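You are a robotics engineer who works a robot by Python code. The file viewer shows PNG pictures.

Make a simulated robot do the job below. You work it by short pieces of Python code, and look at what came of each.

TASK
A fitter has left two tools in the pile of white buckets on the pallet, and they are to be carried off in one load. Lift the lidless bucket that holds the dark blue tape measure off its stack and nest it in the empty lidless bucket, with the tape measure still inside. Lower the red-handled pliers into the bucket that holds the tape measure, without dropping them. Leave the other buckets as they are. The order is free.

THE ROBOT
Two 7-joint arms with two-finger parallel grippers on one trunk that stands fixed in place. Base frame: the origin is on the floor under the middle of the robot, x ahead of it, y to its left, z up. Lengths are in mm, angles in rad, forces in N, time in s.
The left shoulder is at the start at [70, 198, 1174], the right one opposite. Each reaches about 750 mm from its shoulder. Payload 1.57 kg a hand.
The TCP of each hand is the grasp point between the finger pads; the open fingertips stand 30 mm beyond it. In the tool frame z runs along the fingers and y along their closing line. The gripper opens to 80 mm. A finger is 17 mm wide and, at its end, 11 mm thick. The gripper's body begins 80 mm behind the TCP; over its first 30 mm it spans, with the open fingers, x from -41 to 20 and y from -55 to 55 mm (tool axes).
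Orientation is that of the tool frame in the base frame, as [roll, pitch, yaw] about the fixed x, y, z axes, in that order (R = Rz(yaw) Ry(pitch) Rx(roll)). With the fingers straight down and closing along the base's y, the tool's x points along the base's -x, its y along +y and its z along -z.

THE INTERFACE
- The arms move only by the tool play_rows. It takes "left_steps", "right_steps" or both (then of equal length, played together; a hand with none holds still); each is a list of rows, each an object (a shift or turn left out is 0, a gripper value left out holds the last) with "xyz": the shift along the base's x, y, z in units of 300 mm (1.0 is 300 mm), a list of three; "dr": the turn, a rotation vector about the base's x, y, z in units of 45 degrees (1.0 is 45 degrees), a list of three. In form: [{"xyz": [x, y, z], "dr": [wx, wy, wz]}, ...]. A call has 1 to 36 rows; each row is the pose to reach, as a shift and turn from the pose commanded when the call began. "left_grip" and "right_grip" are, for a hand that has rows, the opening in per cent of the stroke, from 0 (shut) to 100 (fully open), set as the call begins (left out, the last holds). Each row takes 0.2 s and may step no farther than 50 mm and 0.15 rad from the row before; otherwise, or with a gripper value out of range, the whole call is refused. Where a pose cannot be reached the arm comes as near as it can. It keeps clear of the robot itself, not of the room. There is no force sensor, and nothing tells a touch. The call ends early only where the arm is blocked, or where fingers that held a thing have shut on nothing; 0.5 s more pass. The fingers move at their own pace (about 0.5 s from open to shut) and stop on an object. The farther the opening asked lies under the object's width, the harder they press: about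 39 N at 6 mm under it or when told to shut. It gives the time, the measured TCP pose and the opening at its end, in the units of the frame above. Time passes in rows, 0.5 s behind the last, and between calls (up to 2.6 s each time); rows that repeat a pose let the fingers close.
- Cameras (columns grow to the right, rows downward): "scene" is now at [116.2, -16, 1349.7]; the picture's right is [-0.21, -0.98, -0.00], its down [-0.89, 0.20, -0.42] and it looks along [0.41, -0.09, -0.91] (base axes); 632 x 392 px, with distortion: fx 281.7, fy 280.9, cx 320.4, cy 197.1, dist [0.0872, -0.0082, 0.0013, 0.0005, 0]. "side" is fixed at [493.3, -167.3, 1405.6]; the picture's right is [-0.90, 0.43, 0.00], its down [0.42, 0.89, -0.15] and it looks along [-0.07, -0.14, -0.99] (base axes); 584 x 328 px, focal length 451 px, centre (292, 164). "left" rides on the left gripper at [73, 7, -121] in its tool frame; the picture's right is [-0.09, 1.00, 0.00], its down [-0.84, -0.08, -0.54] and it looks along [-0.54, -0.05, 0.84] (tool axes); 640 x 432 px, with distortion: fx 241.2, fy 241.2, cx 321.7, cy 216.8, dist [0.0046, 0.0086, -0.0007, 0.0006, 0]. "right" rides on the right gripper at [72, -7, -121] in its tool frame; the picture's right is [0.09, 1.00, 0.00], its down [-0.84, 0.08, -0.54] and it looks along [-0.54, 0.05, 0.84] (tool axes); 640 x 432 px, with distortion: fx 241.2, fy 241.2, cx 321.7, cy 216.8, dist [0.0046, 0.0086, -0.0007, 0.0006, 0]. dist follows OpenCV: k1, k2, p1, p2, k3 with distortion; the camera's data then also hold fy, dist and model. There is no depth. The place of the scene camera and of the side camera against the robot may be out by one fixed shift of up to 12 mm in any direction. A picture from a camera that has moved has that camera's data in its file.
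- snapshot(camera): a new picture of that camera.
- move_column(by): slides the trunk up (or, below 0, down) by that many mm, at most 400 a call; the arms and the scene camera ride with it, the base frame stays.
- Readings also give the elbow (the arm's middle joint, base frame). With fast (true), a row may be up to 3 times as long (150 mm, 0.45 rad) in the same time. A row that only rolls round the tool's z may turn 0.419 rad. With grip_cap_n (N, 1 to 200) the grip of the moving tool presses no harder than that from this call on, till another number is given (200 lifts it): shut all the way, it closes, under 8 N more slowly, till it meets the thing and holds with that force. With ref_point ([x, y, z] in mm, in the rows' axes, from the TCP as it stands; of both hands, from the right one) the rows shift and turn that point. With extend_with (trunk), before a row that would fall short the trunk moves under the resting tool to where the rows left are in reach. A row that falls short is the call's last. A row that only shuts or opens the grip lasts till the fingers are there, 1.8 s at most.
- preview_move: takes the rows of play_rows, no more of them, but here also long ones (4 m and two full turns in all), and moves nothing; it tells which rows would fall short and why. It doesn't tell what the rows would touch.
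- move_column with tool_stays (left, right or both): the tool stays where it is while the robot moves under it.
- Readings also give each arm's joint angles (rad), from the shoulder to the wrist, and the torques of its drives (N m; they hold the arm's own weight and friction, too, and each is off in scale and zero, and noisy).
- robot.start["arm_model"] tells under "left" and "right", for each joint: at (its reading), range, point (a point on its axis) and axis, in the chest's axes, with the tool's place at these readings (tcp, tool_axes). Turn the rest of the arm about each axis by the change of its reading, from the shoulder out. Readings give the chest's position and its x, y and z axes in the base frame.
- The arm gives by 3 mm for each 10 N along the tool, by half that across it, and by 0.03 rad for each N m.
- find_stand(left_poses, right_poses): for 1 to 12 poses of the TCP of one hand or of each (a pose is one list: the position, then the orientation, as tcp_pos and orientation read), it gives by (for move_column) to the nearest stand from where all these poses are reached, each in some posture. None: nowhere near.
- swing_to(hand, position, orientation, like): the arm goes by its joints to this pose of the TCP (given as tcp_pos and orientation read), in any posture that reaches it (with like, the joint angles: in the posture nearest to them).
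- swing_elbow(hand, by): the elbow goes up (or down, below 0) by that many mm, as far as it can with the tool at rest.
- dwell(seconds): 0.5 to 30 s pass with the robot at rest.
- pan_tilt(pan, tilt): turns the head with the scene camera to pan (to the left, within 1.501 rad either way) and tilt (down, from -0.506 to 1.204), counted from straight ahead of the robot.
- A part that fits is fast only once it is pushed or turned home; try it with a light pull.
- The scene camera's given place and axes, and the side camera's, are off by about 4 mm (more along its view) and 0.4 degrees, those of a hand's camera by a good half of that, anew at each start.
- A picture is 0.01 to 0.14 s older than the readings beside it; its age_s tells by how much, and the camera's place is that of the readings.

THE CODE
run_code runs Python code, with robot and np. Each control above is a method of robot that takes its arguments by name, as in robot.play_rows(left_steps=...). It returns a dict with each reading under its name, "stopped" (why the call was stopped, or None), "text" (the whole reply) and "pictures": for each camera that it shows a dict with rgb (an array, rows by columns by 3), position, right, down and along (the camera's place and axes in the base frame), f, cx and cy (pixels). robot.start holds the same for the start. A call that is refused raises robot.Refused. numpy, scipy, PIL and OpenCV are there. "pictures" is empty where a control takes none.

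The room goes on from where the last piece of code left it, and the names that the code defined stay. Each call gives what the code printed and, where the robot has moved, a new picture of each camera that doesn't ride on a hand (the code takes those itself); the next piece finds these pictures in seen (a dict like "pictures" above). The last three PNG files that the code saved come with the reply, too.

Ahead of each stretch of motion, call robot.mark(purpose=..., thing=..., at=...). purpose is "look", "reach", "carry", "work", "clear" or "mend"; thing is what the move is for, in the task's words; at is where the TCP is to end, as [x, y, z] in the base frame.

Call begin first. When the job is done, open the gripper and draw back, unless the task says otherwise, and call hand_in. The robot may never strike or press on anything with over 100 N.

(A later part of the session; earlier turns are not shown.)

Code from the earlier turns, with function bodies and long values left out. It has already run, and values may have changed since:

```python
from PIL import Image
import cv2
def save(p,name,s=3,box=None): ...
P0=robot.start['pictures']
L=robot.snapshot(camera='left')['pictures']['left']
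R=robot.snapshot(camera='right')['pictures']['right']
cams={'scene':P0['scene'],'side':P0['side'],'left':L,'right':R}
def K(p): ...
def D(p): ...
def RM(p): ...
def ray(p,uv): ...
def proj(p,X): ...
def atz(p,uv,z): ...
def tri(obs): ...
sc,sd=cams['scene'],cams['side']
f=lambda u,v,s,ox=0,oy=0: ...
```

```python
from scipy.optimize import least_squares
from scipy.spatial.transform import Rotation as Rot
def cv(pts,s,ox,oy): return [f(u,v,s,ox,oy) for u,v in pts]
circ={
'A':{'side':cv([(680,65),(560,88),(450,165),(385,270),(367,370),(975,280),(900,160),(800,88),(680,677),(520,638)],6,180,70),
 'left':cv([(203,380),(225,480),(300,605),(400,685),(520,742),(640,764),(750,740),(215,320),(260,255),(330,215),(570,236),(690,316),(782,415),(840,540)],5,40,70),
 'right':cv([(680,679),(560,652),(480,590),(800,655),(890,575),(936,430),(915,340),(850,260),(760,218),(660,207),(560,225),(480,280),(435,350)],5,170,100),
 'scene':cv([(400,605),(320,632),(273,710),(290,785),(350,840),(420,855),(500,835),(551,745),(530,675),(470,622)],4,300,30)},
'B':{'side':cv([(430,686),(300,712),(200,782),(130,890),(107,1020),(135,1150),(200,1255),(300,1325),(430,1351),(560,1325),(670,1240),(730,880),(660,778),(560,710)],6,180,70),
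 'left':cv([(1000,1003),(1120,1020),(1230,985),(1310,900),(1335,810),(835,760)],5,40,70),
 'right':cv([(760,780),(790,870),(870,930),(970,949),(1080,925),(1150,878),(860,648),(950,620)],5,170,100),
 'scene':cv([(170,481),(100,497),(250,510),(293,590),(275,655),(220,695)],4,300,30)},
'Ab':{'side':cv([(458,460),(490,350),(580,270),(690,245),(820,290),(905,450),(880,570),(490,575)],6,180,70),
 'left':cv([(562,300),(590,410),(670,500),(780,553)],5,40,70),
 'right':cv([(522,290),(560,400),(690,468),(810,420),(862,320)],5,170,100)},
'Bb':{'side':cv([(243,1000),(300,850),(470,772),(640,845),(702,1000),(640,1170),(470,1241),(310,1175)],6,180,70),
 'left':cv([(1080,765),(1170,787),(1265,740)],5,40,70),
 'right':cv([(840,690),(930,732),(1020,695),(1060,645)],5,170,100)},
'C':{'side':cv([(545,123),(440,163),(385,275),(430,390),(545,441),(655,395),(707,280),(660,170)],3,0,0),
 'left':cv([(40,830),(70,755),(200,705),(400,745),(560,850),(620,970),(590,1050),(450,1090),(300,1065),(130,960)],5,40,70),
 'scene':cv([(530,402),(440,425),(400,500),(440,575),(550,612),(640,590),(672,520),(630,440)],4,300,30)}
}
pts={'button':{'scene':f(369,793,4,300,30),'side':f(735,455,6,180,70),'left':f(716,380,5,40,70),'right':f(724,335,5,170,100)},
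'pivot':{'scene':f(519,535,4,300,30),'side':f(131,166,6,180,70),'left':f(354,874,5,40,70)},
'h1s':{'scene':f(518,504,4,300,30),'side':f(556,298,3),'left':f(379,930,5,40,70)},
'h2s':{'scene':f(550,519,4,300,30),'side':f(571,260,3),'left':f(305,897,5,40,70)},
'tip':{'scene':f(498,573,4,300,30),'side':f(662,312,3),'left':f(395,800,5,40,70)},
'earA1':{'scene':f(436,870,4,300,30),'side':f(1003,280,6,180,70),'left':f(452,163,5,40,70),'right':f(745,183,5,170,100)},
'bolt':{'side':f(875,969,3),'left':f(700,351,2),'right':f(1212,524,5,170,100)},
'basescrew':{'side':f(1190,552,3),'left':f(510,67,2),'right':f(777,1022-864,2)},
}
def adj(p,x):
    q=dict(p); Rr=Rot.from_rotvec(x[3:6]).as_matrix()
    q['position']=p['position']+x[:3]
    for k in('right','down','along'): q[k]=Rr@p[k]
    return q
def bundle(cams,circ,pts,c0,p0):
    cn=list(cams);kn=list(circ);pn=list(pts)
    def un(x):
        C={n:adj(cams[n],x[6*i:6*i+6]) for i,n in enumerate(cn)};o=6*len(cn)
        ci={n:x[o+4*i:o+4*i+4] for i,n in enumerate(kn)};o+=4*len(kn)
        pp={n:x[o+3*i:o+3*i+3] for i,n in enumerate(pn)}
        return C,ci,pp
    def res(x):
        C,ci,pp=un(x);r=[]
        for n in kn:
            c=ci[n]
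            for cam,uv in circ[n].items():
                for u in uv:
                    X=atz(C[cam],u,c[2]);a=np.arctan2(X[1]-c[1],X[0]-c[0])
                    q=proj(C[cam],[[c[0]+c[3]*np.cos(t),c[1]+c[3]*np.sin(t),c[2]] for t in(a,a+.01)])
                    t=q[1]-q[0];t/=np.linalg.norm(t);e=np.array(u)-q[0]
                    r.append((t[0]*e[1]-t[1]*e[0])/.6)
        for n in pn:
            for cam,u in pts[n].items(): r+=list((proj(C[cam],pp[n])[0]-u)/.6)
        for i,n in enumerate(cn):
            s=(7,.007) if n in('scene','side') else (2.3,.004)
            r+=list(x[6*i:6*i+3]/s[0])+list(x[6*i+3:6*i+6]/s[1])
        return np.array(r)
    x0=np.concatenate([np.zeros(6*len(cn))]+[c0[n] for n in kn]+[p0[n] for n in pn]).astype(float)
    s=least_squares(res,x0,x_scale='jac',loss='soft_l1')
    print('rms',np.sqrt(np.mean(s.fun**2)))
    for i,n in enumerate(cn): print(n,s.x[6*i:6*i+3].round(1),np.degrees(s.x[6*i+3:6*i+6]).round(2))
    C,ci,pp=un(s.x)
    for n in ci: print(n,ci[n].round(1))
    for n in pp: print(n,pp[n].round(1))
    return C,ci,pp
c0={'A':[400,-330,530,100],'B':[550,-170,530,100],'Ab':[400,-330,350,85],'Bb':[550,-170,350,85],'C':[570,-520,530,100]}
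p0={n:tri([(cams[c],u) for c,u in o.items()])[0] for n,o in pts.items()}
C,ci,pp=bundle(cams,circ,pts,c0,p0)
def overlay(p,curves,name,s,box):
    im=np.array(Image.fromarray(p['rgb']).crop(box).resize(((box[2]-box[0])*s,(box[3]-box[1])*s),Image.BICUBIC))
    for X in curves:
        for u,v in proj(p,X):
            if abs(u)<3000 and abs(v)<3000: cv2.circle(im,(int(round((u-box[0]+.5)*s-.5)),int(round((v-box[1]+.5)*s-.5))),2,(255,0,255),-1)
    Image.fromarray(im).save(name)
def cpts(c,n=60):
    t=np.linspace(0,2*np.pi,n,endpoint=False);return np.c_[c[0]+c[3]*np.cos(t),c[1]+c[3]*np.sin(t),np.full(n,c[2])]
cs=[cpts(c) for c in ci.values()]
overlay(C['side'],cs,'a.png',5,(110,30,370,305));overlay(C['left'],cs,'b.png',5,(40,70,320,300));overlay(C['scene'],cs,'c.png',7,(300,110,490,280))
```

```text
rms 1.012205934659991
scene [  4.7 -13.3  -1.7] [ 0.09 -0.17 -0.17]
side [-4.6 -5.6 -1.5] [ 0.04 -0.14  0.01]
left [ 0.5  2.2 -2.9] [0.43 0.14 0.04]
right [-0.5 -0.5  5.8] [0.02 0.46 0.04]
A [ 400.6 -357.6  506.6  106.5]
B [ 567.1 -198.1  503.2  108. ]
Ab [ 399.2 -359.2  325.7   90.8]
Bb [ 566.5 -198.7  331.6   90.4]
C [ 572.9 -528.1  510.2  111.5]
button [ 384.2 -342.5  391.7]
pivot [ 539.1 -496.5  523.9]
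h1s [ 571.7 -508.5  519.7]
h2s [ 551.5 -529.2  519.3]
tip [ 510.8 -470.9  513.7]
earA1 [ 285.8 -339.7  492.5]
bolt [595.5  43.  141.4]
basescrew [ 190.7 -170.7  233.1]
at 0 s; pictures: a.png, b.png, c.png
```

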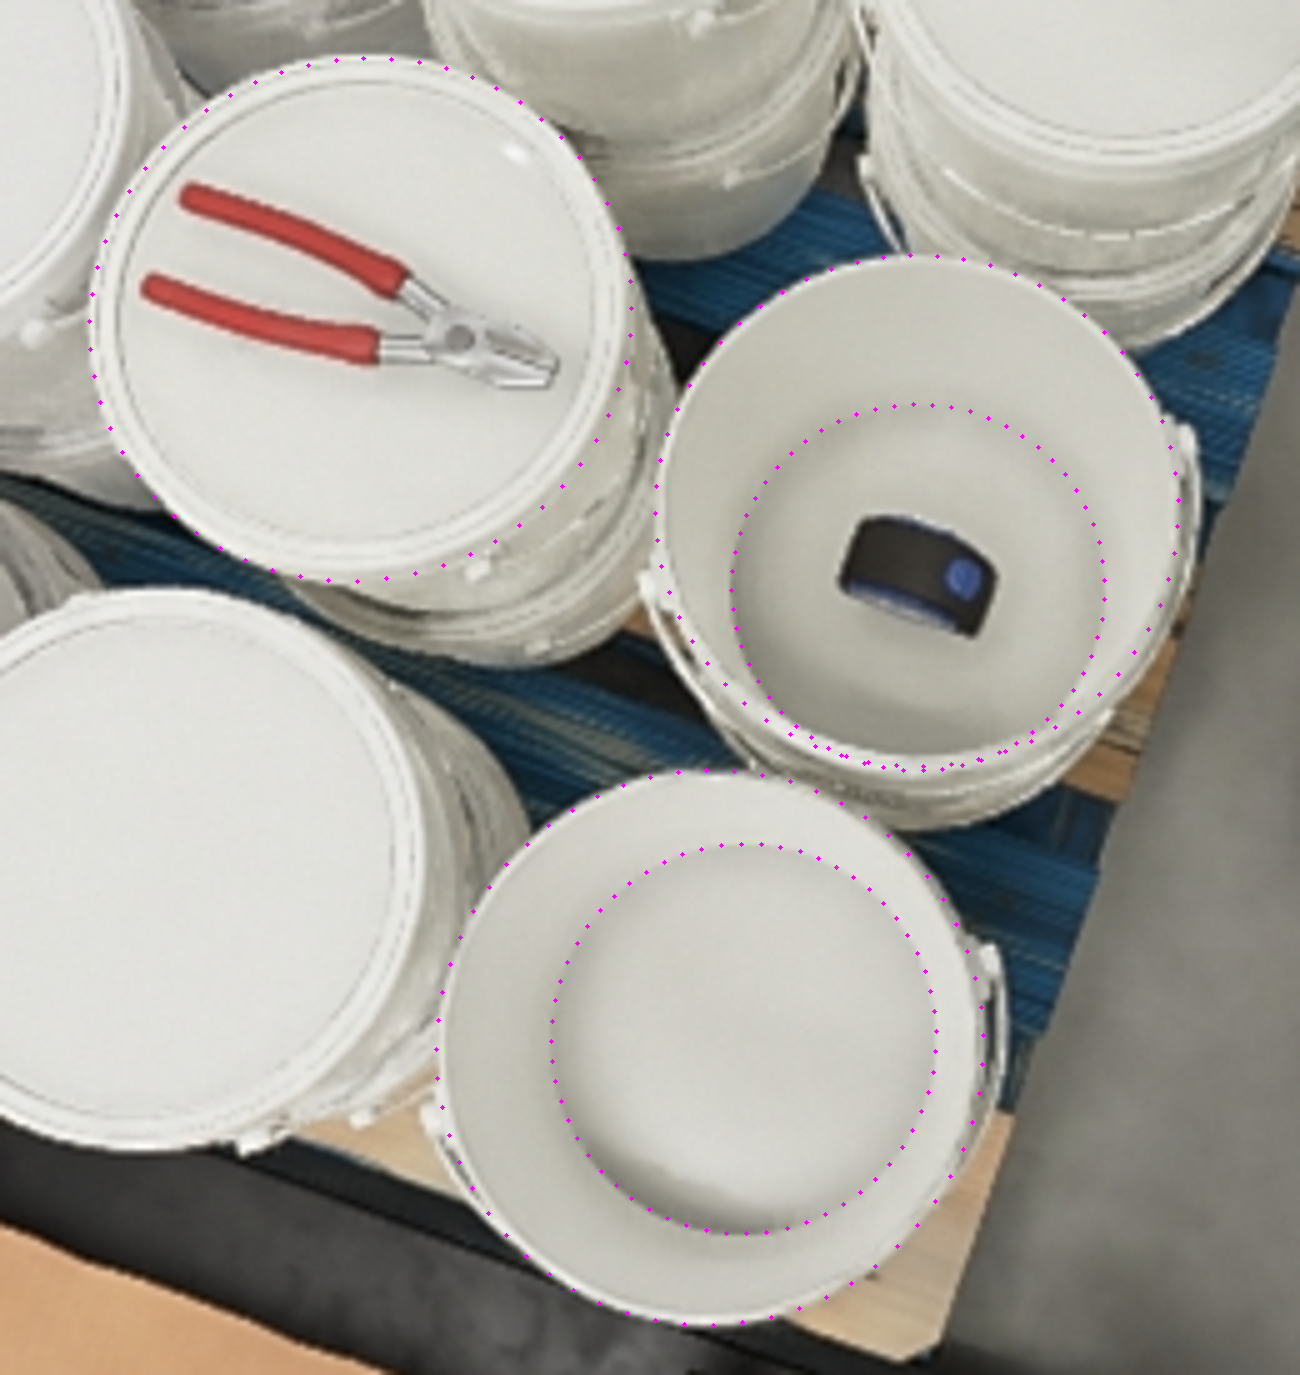

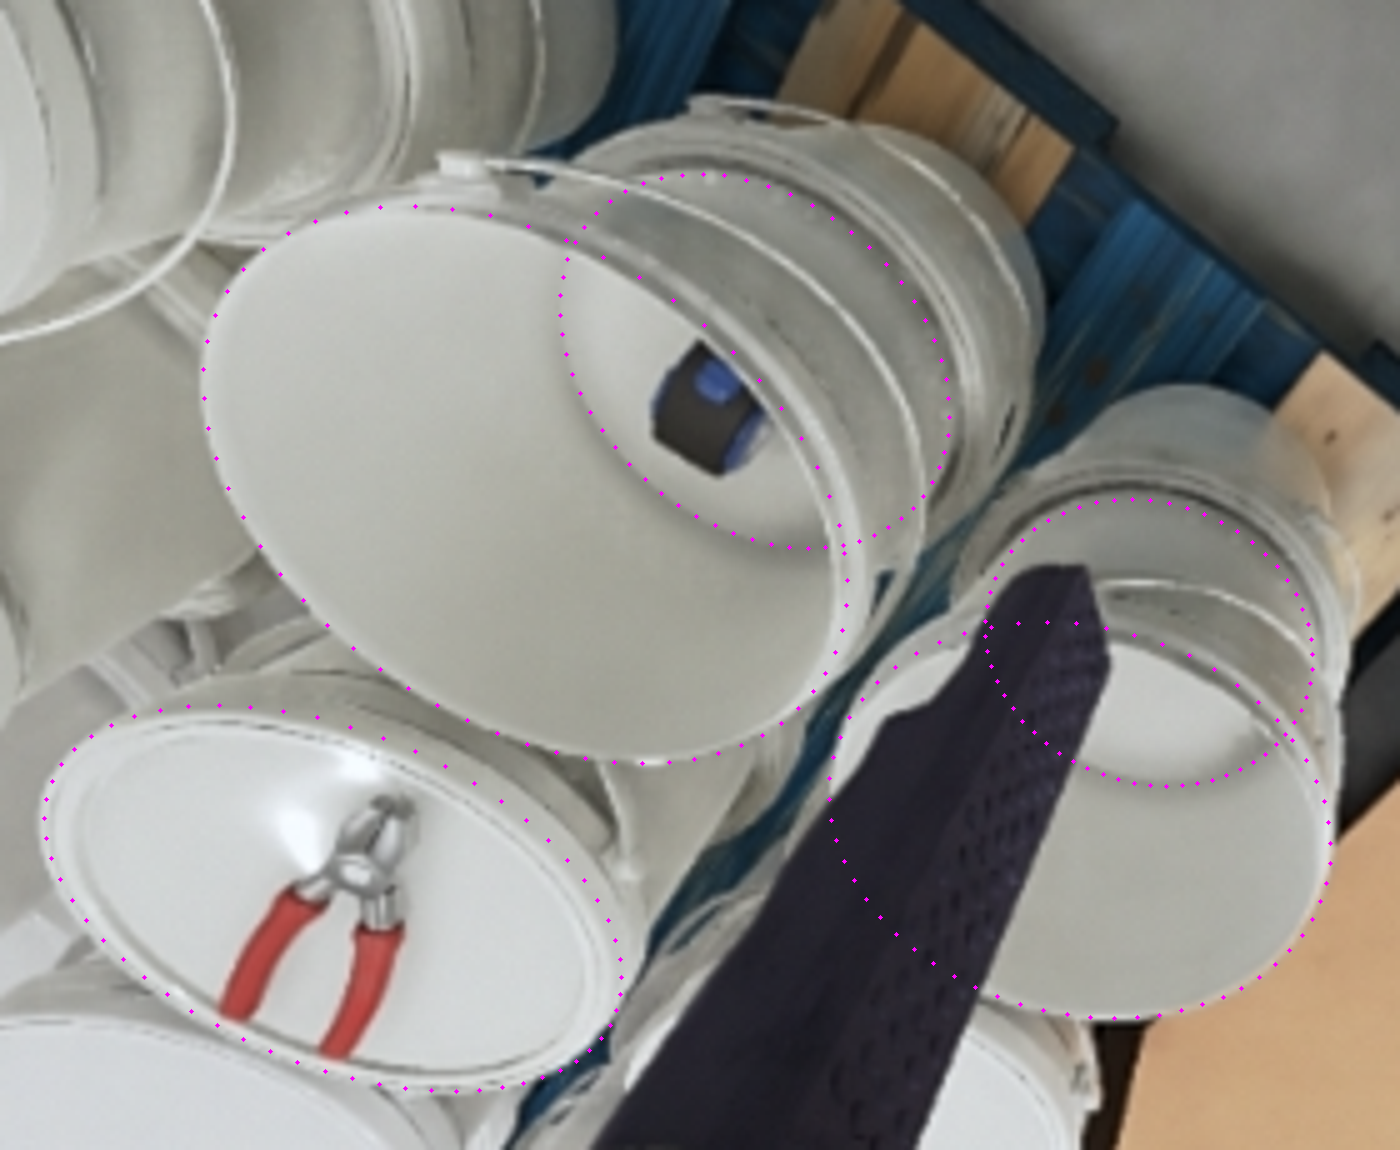

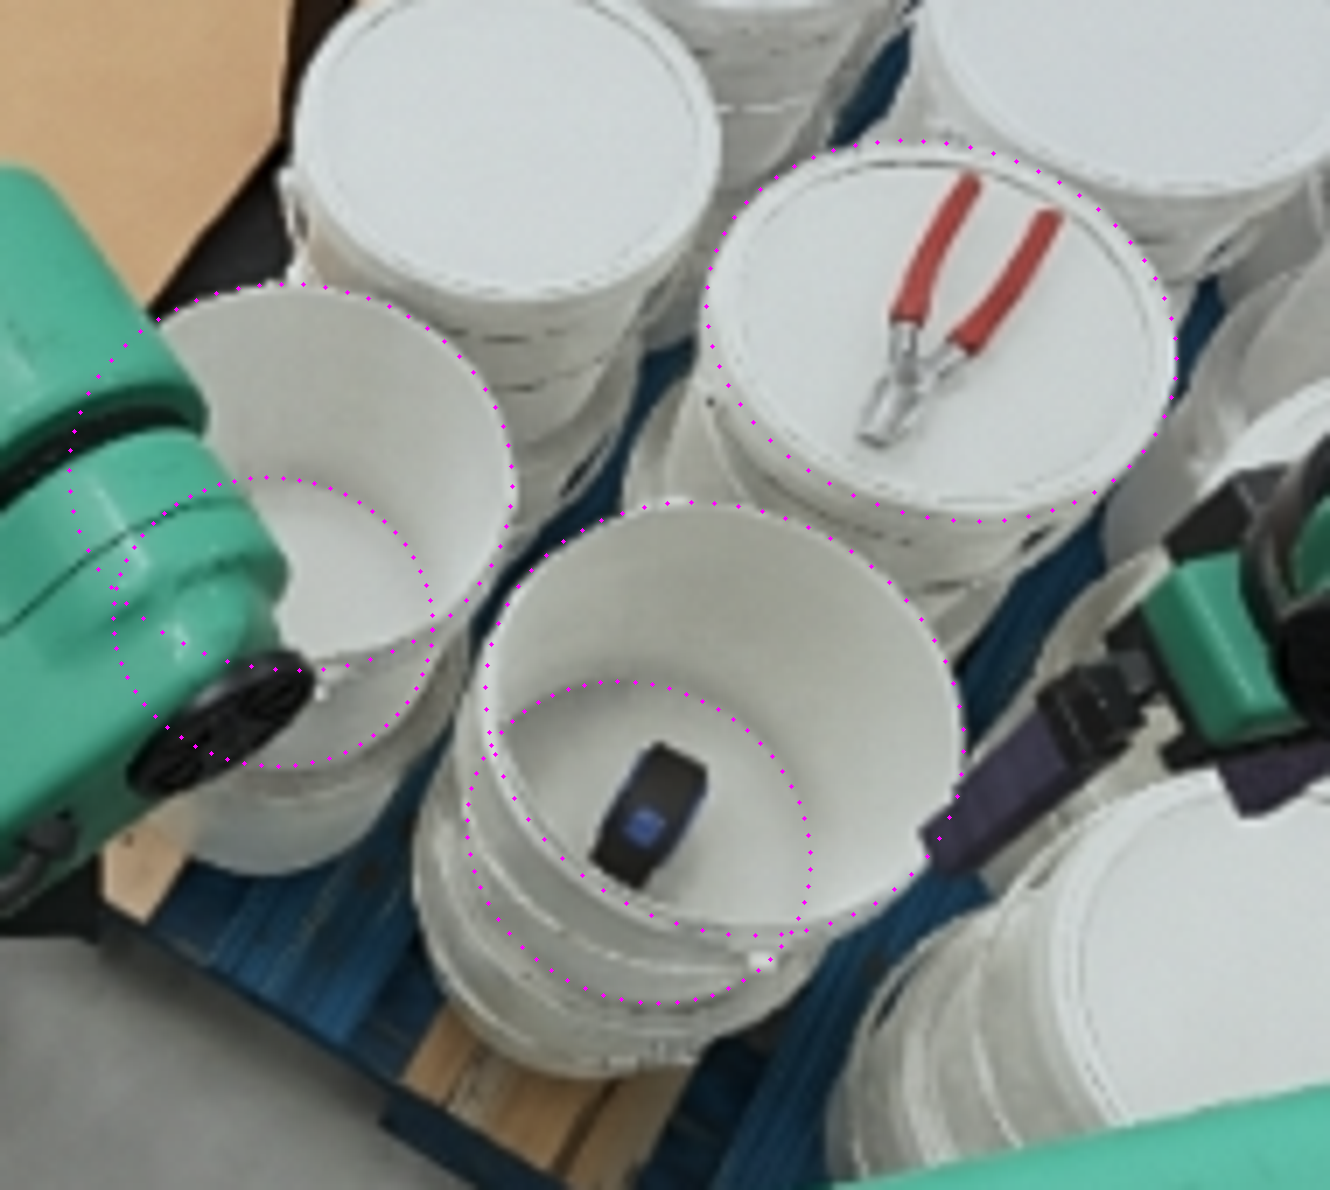

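```python
S,SC,LL,RR=C['side'],C['scene'],C['left'],C['right']
for n,uv in dict(tipa=(558,362),tipb=(548,388),piv=(460,338),e1=(143,286),e2=(181,196),o1=(375,366),o2=(405,265),m1=(290,353),m2=(330,228),x1=(147,301),x2=(190,183)).items():
    print(n,atz(S,f(*uv,5,110,30),517).round(1))
for uv in [(612,385),(585,462),(750,526),(778,455)]: print('tape',atz(S,f(*uv,6,180,70),365).round(1))
print('stake',tri([(S,f(145,790,3)),(SC,f(190,272,4,300,30))]))
def fitc(obs,c0,r=None):
    def res(c):
        return [np.hypot(*(atz(p,u,c[2])[:2]-c[:2]))-(r or c[3]) for p,us in obs for u in us]+[(c[3]-c0[3])*.01]
    s=least_squares(res,np.array(c0,float));return s.x.round(1),np.abs(s.fun).max().round(1)
print('D',fitc([(RR,cv([(215,940-864),(260,1070-864),(410,1163-864),(500,1110-864),(522,1020-864),(480,915-864)],2,0,0)),(S,cv([(848,40),(890,150),(985,192),(1090,150)],3,0,0))],[235,-520,510,111]))
print('F',fitc([(RR,cv([(102,1150-864),(160,1090-864),(300,1130-864),(368,1240-864),(290,1311-864),(160,1260-864)],2,0,0))],[400,-690,510,111],111))
print('E',fitc([(S,cv([(420,443),(253,620),(410,781),(585,600),(300,495),(540,730)],3,0,0))],[730,-360,510,111],111))
def ori(Rm): return Rot.from_matrix(Rm).as_euler('xyz')
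def toolR(xang,tilt=0):
    # xang: heading of tool x (deg); tilt>0 swings the fingers toward -x_tool
    a=np.radians(xang);x=np.array([np.cos(a),np.sin(a),0]);z=np.array([0,0,-1.]);y=np.cross(z,x)
    t=np.radians(tilt);z2=np.cos(t)*z-np.sin(t)*x
    return np.c_[np.cross(y,z2),y,z2]
def ps(p,Rm): return [float(v) for v in list(p)+list(ori(Rm))]
for n,poses in {'bucket':[ps([326,-283,507],toolR(225)),ps([326,-283,720],toolR(225)),ps([492,-123,720],toolR(225)),ps([492,-123,530],toolR(225))],
 'pl_under':[ps([560,-518,538],toolR(136.5,42)),ps([545,-500,640],toolR(136.5,42))],
 'pl_over':[ps([560,-518,538],toolR(316.5,-42))],
 'put_under':[ps([600,-165,475],toolR(46,-24)),ps([580,-185,680],toolR(46,-24))],
 'put_over':[ps([600,-165,475],toolR(226,24)),ps([580,-185,680],toolR(226,24))]}.items():
    r=robot.find_stand(right_poses=poses);print(n,r['text'] if isinstance(r,dict) else r)
save(sd,'a.png',8,(360,0,500,100));save(sd,'b.png',8,(410,220,530,328));save(L,'c.png',10,(0,60,180,200))
```

```text
tipa [ 507.5 -472.4  517. ]
tipb [ 515.7 -464.2  517. ]
piv [ 539.5 -498.8  517. ]
e1 [ 647.7 -574.8  517. ]
e2 [ 618.9 -603.7  517. ]
o1 [ 575.4 -502.9  517. ]
o2 [ 547.4 -536.9  517. ]
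m1 [ 604.5 -522.8  517. ]
m2 [ 568.9 -564.6  517. ]
x1 [ 648.7 -568.2  517. ]
x2 [ 613.3 -607.3  517. ]
tape [ 413.8 -391.9  365. ]
tape [ 436.5 -368.6  365. ]
tape [ 389.2 -318.   365. ]
tape [ 367.1 -338.6  365. ]
stake (array([1000.5, -343. ,  398.9]), [0.4, 0.4])
D (array([ 214.5, -551.9,  509.8,  110.7]), np.float64(7.3))
F (array([ 388.6, -703.6,  518.8,  111. ]), np.float64(2.5))
E (array([ 736.7, -355.1,  515.3,  111. ]), np.float64(2.4))
bucket by: -300.0
pl_under by: -400.0
pl_over by: -500.0
put_under by: -400.0
put_over by: -400.0
at 0 s; pictures: scene, side, a.png, b.png, c.png
```

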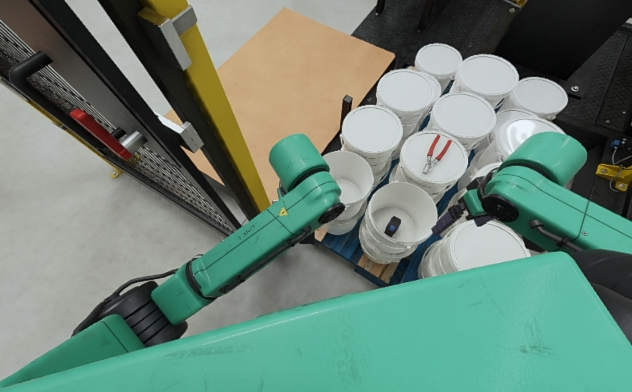

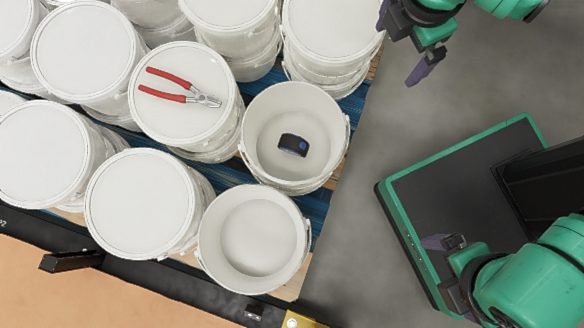

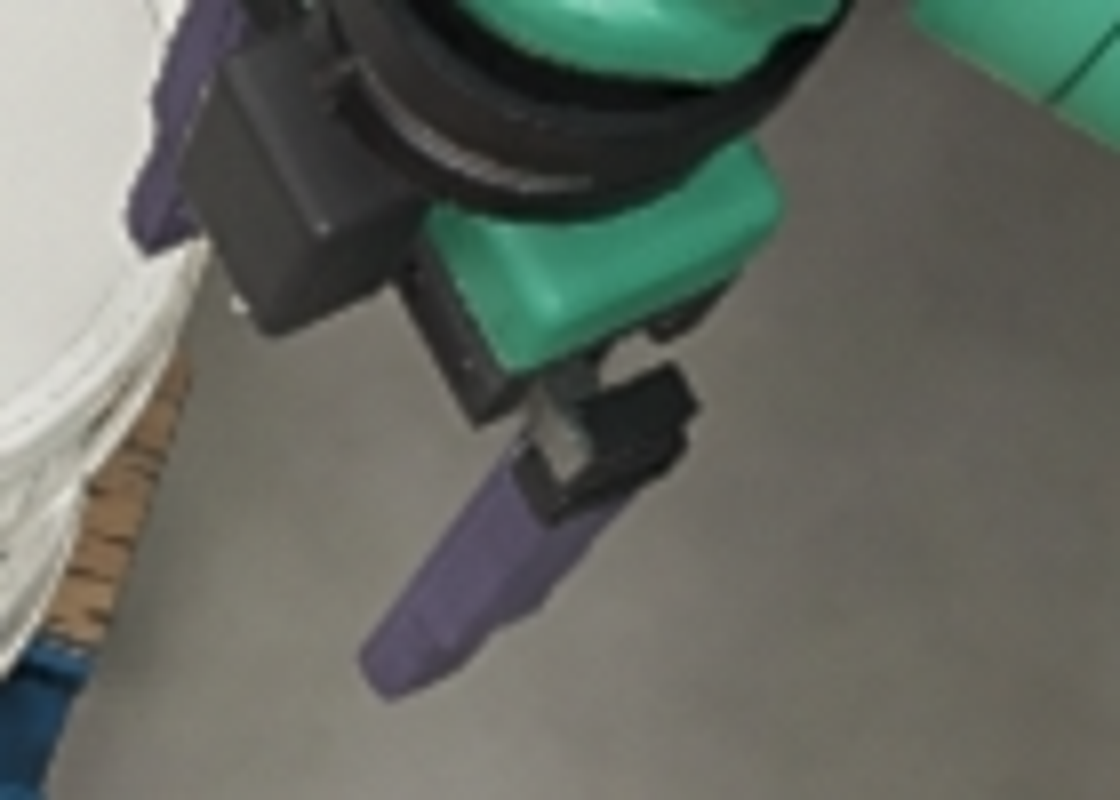

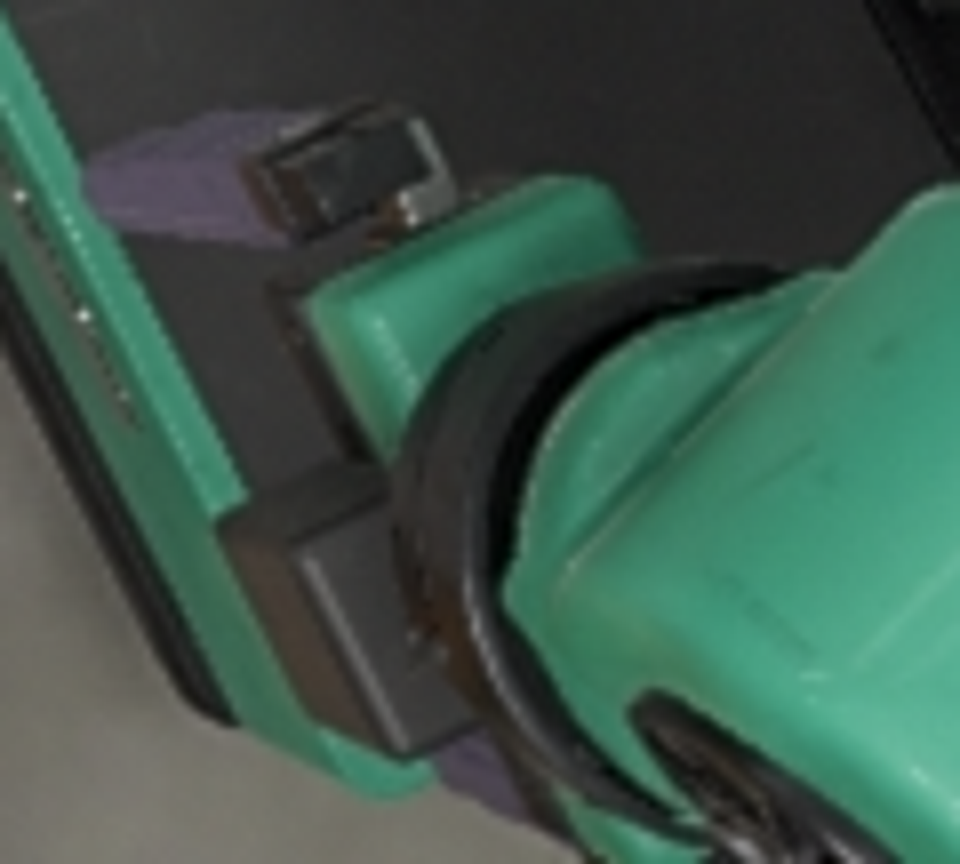

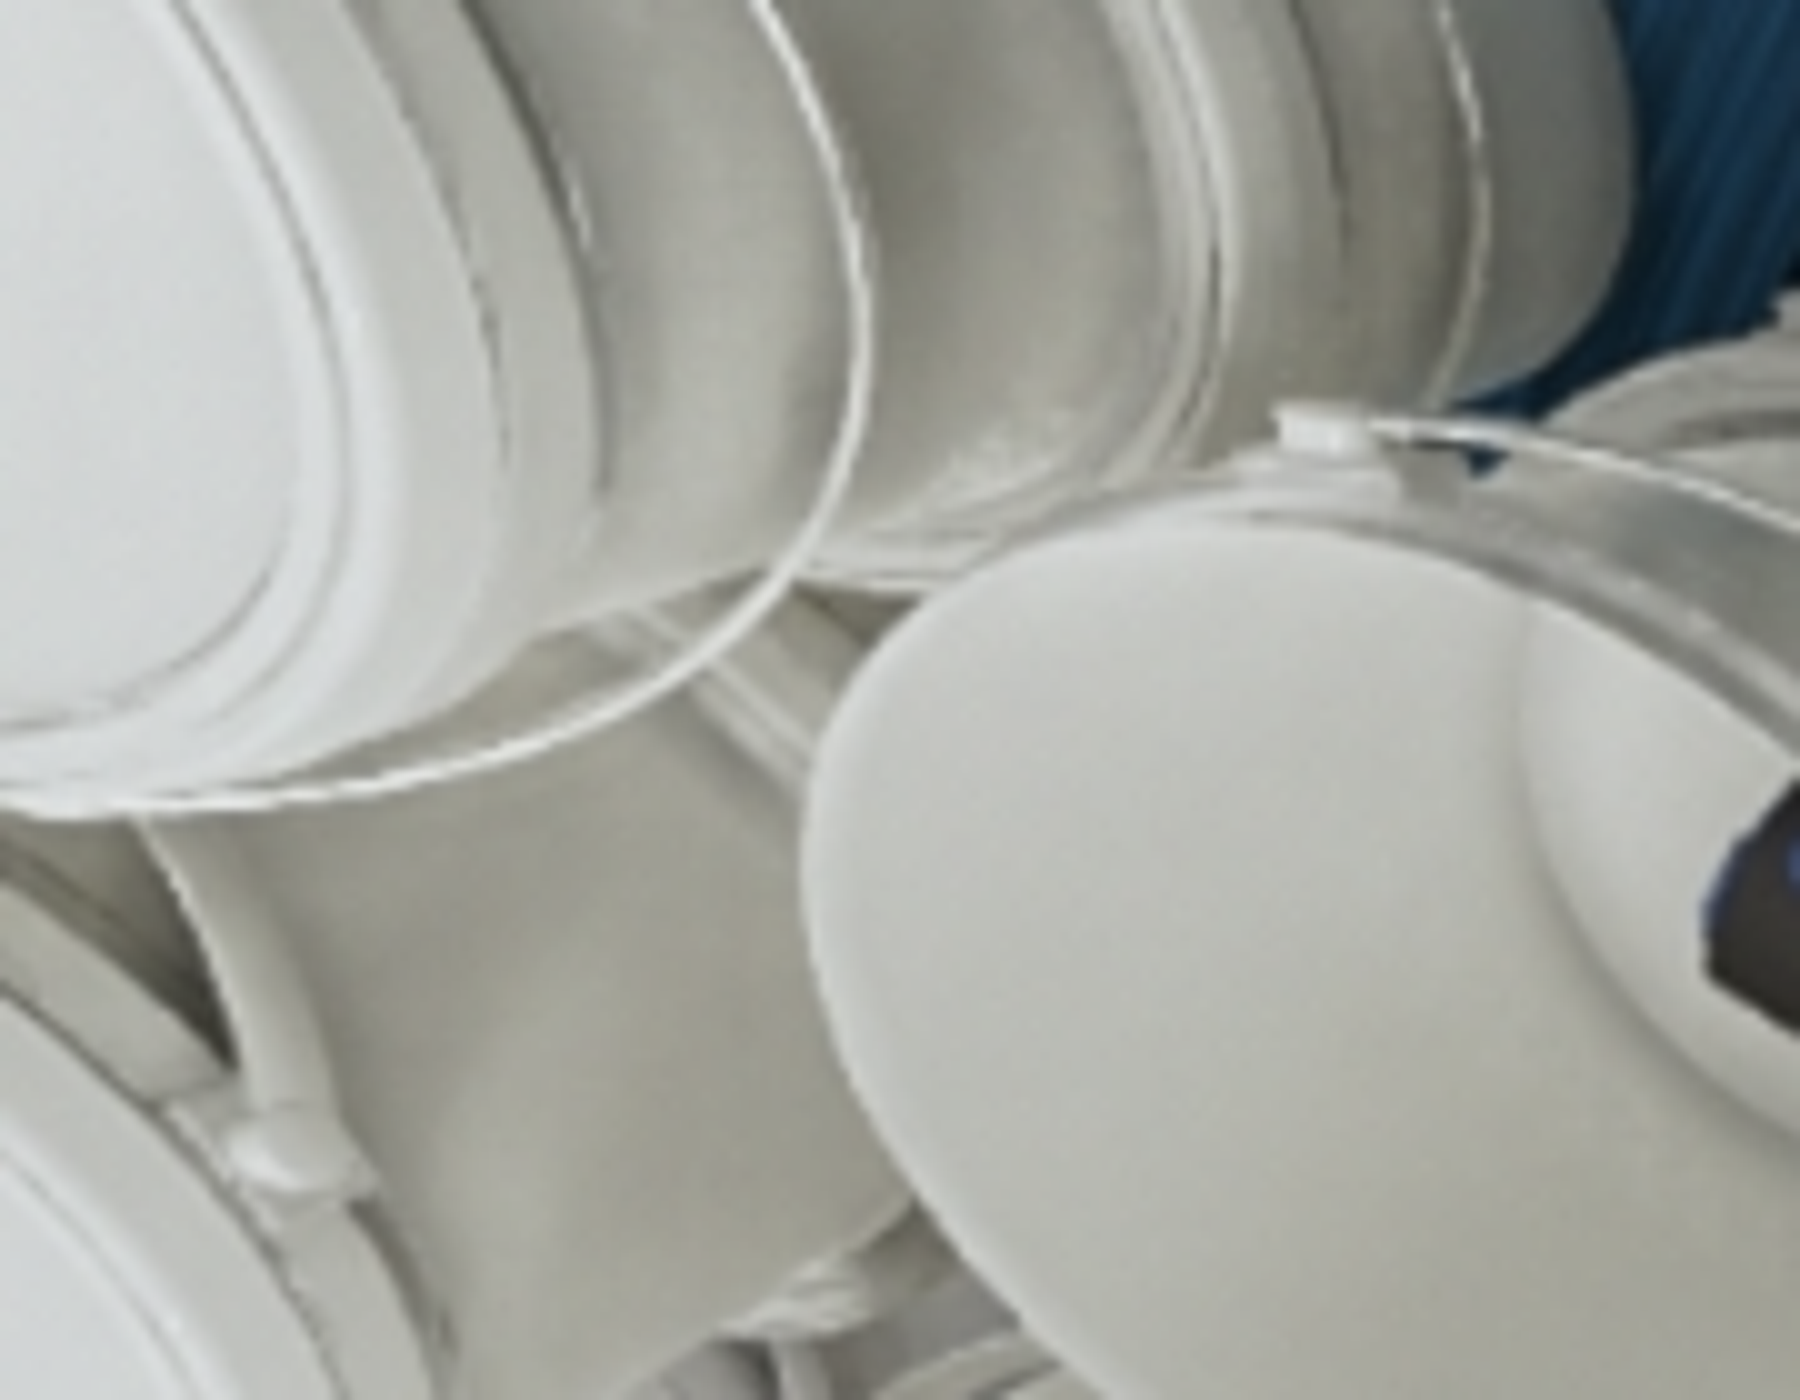

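```python
AM=robot.start['arm_model']['right']
def fk(q,chest):
    Rm=np.eye(3);t=np.zeros(3);P=[]
    for i in range(7):
        p=np.array(AM['point'][i]);a=np.array(AM['axis'][i]);a=a/np.linalg.norm(a)
        P.append(Rm@p+t+chest)
        Ri=Rot.from_rotvec(a*(q[i]-AM['at'][i])).as_matrix()
        t=t+Rm@(p-Ri@p);Rm=Rm@Ri
    return Rm@np.array(AM['tcp'])+t+chest,Rm@np.array(AM['tool_axes']).T,np.array(P)
lo,hi=np.array(AM['range']).T
def ik(p,Rm,q0,cz):
    ch=np.array([1.3,-.4,cz])
    def res(q):
        a,b,_=fk(q,ch)
        return np.r_[a-p,300*Rot.from_matrix(b@Rm.T).as_rotvec(),(q-q0)*1.,((q-(lo+hi)/2)/(hi-lo)*2)**5*1.]
    s=least_squares(res,np.clip(q0,lo+1e-3,hi-1e-3),bounds=(lo,hi))
    return s.x,np.linalg.norm(s.fun[:6]),fk(s.x,ch)[2][3]
def chain(seq,q):
    for p,Rm,cz in seq:
        q,e,el=ik(np.array(p,float),Rm,q,cz);print(p,cz,q.round(2),round(e,1),el.round(0))
    return q
for cz in(980,920,870):
    print('---',cz)
    q=chain([([326,-283,810],toolR(225),1174),([326,-283,507],toolR(225),cz),([326,-283,710],toolR(225),cz),([492,-123,710],toolR(225),cz),([492,-123,530],toolR(225),cz)],np.array(AM['at']))
    chain([([520,-300,620],toolR(180,20),cz),([560,-518,538],toolR(136.5,42),cz),([545,-500,600],toolR(136.5,42),cz),([560,-350,680],toolR(90,10),cz),([590,-175,680],toolR(46,-24),cz),([600,-165,475],toolR(46,-24),cz)],q)
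    print()
    chain([([520,-300,620],toolR(270,-20),cz),([560,-518,538],toolR(316.5,-42),cz),([545,-500,600],toolR(316.5,-42),cz),([560,-350,680],toolR(270,-10),cz),([590,-175,680],toolR(226,24),cz),([600,-165,475],toolR(226,24),cz)],q)
```

```text
--- 980
[326, -283, 810] 1174 [-0.28  1.06 -0.22  2.3   0.86 -1.55 -0.06] 0.0 [  60. -412. 1045.]
[326, -283, 507] 980 [-0.19  0.87 -0.49  1.95  0.64 -1.32 -0.17] 0.0 [  62. -380.  808.]
[326, -283, 710] 980 [-0.28  1.16  0.09  2.48  1.16 -1.75  0.01] 0.0 [  70. -428.  881.]
[492, -123, 710] 980 [ 0.86  0.46 -0.89  1.69  0.95 -1.9   0.12] 0.0 [ 259. -289.  843.]
[492, -123, 530] 980 [ 0.71  0.36 -1.1   1.26  0.79 -1.41 -0.02] 0.0 [ 238. -261.  805.]
[520, -300, 620] 980 [ 0.39  0.81 -0.6   1.7   0.71 -1.28  0.52] 0.0 [ 160. -369.  820.]
[560, -518, 538] 980 [ 0.59  0.58 -0.71  0.63  0.16 -0.57  1.18] 0.0 [ 209. -320.  811.]
[545, -500, 600] 980 [ 0.38  0.81 -0.59  1.21  0.21 -0.89  1.22] 0.0 [ 159. -368.  819.]
[560, -350, 680] 980 [ 0.9   0.41 -0.5   0.99  0.47 -1.75  1.69] 0.0 [ 269. -284.  854.]
[590, -175, 680] 980 [ 0.67  0.06 -0.12  1.31  0.4  -1.63  2.51] 0.0 [ 246. -209.  802.]
[600, -165, 475] 980 [ 0.95  0.16 -1.39  0.4   1.55 -0.68  2.41] 15.8 [ 278. -209.  840.]

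[520, -300, 620] 980 [ 0.96  0.68 -1.27  1.36  0.86 -1.6  -0.9 ] 0.0 [ 248. -334.  868.]
[560, -518, 538] 980 [ 0.83  0.78 -1.59  0.73  0.49 -0.49 -1.5 ] 0.0 [ 216. -353.  848.]
[545, -500, 600] 980 [ 0.88  1.08 -1.53  1.26  0.44 -0.74 -1.47] 0.0 [ 181. -404.  891.]
[560, -350, 680] 980 [ 1.19  0.71 -1.27  1.11  1.13 -1.54 -1.19] 0.0 [ 265. -340.  911.]
[590, -175, 680] 980 [ 0.96  0.67 -1.02  1.44  1.17 -1.22 -0.2 ] 0.0 [ 250. -335.  872.]
[600, -165, 475] 980 [ 0.96  0.16 -1.4   0.4   1.56 -0.68 -0.73] 15.8 [ 278. -210.  840.]
--- 920
[326, -283, 810] 1174 [-0.28  1.06 -0.22  2.3   0.86 -1.55 -0.06] 0.0 [  60. -412. 1045.]
[326, -283, 507] 920 [-0.24  1.   -0.37  2.16  0.76 -1.44 -0.09] 0.0 [  62. -402.  776.]
[326, -283, 710] 920 [-0.07  1.08  0.16  2.51  1.33 -2.01  0.05] 1.7 [  89. -420.  806.]
[492, -123, 710] 920 [ 1.04  0.51 -0.93  1.74  1.15 -1.97  0.2 ] 0.0 [ 276. -301.  820.]
[492, -123, 530] 920 [ 0.83  0.48 -1.17  1.48  0.94 -1.51  0.1 ] 0.0 [ 250. -291.  772.]
[520, -300, 620] 920 [ 0.63  1.04 -0.83  1.84  0.92 -1.29  0.66] 0.0 [ 170. -403.  816.]
[560, -518, 538] 920 [ 0.55  0.85 -0.82  1.06  0.32 -0.79  1.26] 0.0 [ 180. -371.  777.]
[545, -500, 600] 920 [ 0.47  1.04 -0.75  1.44  0.39 -1.    1.3 ] 0.0 [ 153. -404.  803.]
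[560, -350, 680] 920 [ 1.06  0.6  -0.78  1.14  0.8  -1.84  1.83] 0.0 [ 269. -321.  831.]
[590, -175, 680] 920 [ 0.76  0.28 -0.34  1.44  0.69 -1.7   2.73] 0.0 [ 256. -257.  763.]
[600, -165, 475] 920 [ 0.76  0.13 -0.48  0.72  0.69 -1.06  2.46] 0.0 [ 259. -217.  756.]

[520, -300, 620] 920 [ 1.14  0.78 -1.36  1.51  1.01 -1.68 -0.85] 0.0 [ 252. -353.  844.]
[560, -518, 538] 920 [ 0.96  1.01 -1.63  1.11  0.53 -0.66 -1.52] 0.0 [ 198. -394.  830.]
[545, -500, 600] 920 [ 1.03  1.21 -1.57  1.47  0.54 -0.86 -1.55] 0.0 [ 168. -421.  862.]
[560, -350, 680] 920 [ 1.35  0.77 -1.36  1.2   1.25 -1.64 -1.16] 0.0 [ 265. -351.  884.]
[590, -175, 680] 920 [ 1.16  0.76 -1.15  1.52  1.32 -1.26 -0.13] 0.0 [ 257. -351.  852.]
[600, -165, 475] 920 [ 0.95  0.38 -1.27  0.83  1.29 -0.84 -0.46] 0.0 [ 271. -266.  786.]
--- 870
[326, -283, 810] 1174 [-0.28  1.06 -0.22  2.3   0.86 -1.55 -0.06] 0.0 [  60. -412. 1045.]
[326, -283, 507] 870 [-0.28  1.1  -0.24  2.31  0.89 -1.52 -0.04] 0.0 [  64. -418.  750.]
[326, -283, 710] 870 [-0.13  1.4   0.39  2.51  1.68 -1.86  0.12] 0.0 [  91. -445.  836.]
[492, -123, 710] 870 [-1.04  2.57  1.09  1.72  1.99 -1.35  0.21] 0.0 [ 269. -313.  972.]
[492, -123, 530] 870 [-1.15  2.57  0.7   1.9   1.72 -0.81  0.34] 47.6 [ 279. -318.  941.]
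[520, -300, 620] 870 [-0.84  2.19  0.43  1.94  1.49 -0.73  0.89] 0.0 [ 202. -394.  955.]
[560, -518, 538] 870 [-1.15  2.44 -0.13  1.4   0.53 -0.28  2.58] 17.4 [ 253. -361.  922.]
[545, -500, 600] 870 [-0.92  2.35 -0.08  1.61  0.76 -0.45  2.21] 0.0 [ 225. -377.  954.]
[560, -350, 680] 870 [-1.11  2.51  0.78  1.2   1.95 -1.33  1.95] 0.0 [ 269. -329.  948.]
[590, -175, 680] 870 [-1.04  2.51  0.81  1.5   2.16 -0.81  2.91] 0.0 [ 264. -328.  964.]
[600, -165, 475] 870 [-1.15  2.57  0.46  1.69  2.03 -0.24  3.  ] 89.3 [ 278. -323.  936.]

[520, -300, 620] 870 [-1.12  2.52  0.71  1.6   1.7  -1.25 -0.76] 0.0 [ 271. -329.  945.]
[560, -518, 538] 870 [-1.15  2.44 -0.13  1.4   0.53 -0.28 -0.56] 17.4 [ 253. -361.  922.]
[545, -500, 600] 870 [-0.92  2.36 -0.09  1.61  0.75 -0.44 -0.91] 0.0 [ 227. -374.  956.]
[560, -350, 680] 870 [-1.11  2.51  0.78  1.2   1.95 -1.33 -1.19] 0.0 [ 269. -329.  948.]
[590, -175, 680] 870 [-1.07  2.48  0.86  1.51  2.1  -0.83 -0.21] 0.0 [ 263. -333.  957.]
[600, -165, 475] 870 [-1.15  2.57  0.41  1.75  1.67 -0.19  0.22] 87.8 [ 277. -324.  935.]
at 0 s; pictures: none, as the robot has not moved
```

```python
from scipy.interpolate import CubicSpline, PchipInterpolator
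cmd={'p':np.array(robot.start['right_tcp_pos'],float),'R':Rot.from_euler('xyz',robot.start['right_orientation']).as_matrix()}
def path(wps,v=36,w=.11,minn=3):
    # smooth path through waypoints [(p,R)], eased at both ends
    Ps=[cmd['p']]+[np.array(a,float) for a,_ in wps]
    Ws=[np.zeros(3)]+[Rot.from_matrix(b@cmd['R'].T).as_rotvec() for _,b in wps]
    Y=np.c_[np.array(Ps),np.array(Ws)]
    cost=lambda Y:np.maximum(np.linalg.norm(np.diff(Y[:,:3],axis=0),axis=1)/v,np.linalg.norm(np.diff(Y[:,3:],axis=0),axis=1)/w)
    s=np.r_[0,np.cumsum(cost(Y)+1e-6)]
    Z=PchipInterpolator(s,Y)(np.linspace(0,s[-1],400));c=np.r_[0,np.cumsum(cost(Z)+1e-9)]
    n=max(minn,int(np.ceil(c[-1]+2)))
    k=np.arange(n);sp=np.minimum(1,np.minimum(k+1,n-k)/3);u=np.cumsum(sp)/sp.sum()*c[-1]
    Q=np.array([np.interp(u,c,Z[:,j]) for j in range(6)]).T
    return [{'xyz':[float(x) for x in (r[:3]-cmd['p'])/300],'dr':[float(x) for x in r[3:]/(np.pi/4)]} for r in Q]
def show(r):
    for k in('stopped','time_s','right_tcp_pos','right_orientation','right_grip_width','right_joint angles','right_joint torques','right_elbow','chest position','left_tcp_pos'): print(k,r.get(k))
def go(wps,grip=None,v=36,w=.11,minn=3,**kw):
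    global last
    rows=path(wps,v,w,minn)
    if grip is not None: kw['right_grip']=grip
    last=robot.play_rows(right_steps=rows,**kw)
    cmd['p']=np.array(wps[-1][0],float);cmd['R']=wps[-1][1]
    show(last);print('cmd',cmd['p'].round(1),ori(cmd['R']).round(3))
    if last['stopped']: print(last['text'])
    return last
def snap(n): return robot.snapshot(camera=n)['pictures'][n]
uA=np.array([np.cos(np.radians(135)),np.sin(np.radians(135)),0])
gA=np.array([400.3,-358,506])+104.5*uA
robot.mark(purpose='reach',thing='lidless bucket that holds the tape measure',at=[float(x) for x in gA])
r=robot.move_column(by=-200);show(r)
cmd['p']=np.array(r['right_tcp_pos'],float);cmd['R']=Rot.from_euler('xyz',r['right_orientation']).as_matrix()
L1=snap('left');R1=snap('right')
wp=[(gA+[0,0,55],toolR(225))]
print(robot.preview_move(right_steps=path(wp))['text'])
go(wp,grip=50)
R2=snap('right');L2=snap('left')
save(L2,'a.png',2.5);save(R1,'b.png',2.5);save(R2,'c.png',2.5)
```

```text
stopped None
time_s 3.0
right_tcp_pos [247.0, -338.4, 621.2]
right_orientation [3.138, -0.002, -3.14]
right_grip_width 79.9
right_joint angles [-1.091, 0.962, 0.501, 2.51, 0.873, -1.429, 0.527]
right_joint torques [1.41, 3.74, 4.52, 3.29, -0.81, 0.02, 0.01]
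right_elbow [-33.6, -412.7, 888.9]
chest position [1.2, -1.7, 973.8]
left_tcp_pos [327.2, -36.5, 608.1]
every row is in reach
stopped None
time_s 5.6
right_tcp_pos [326.2, -284.9, 562.7]
right_orientation [-3.141, 0.0, -2.356]
right_grip_width 40.1
right_joint angles [-0.173, 1.126, -0.471, 2.182, 0.817, -1.354, -0.017]
right_joint torques [4.6, 6.58, 5.31, 3.76, -0.73, 0.0, 0.0]
right_elbow [72.8, -419.6, 852.6]
chest position [1.7, -1.6, 974.0]
left_tcp_pos [328.1, -38.6, 605.7]
cmd [ 326.4 -284.1  561. ] [-3.142  0.    -2.356]
at 6 s; pictures: scene, side, a.png, b.png, c.png
```

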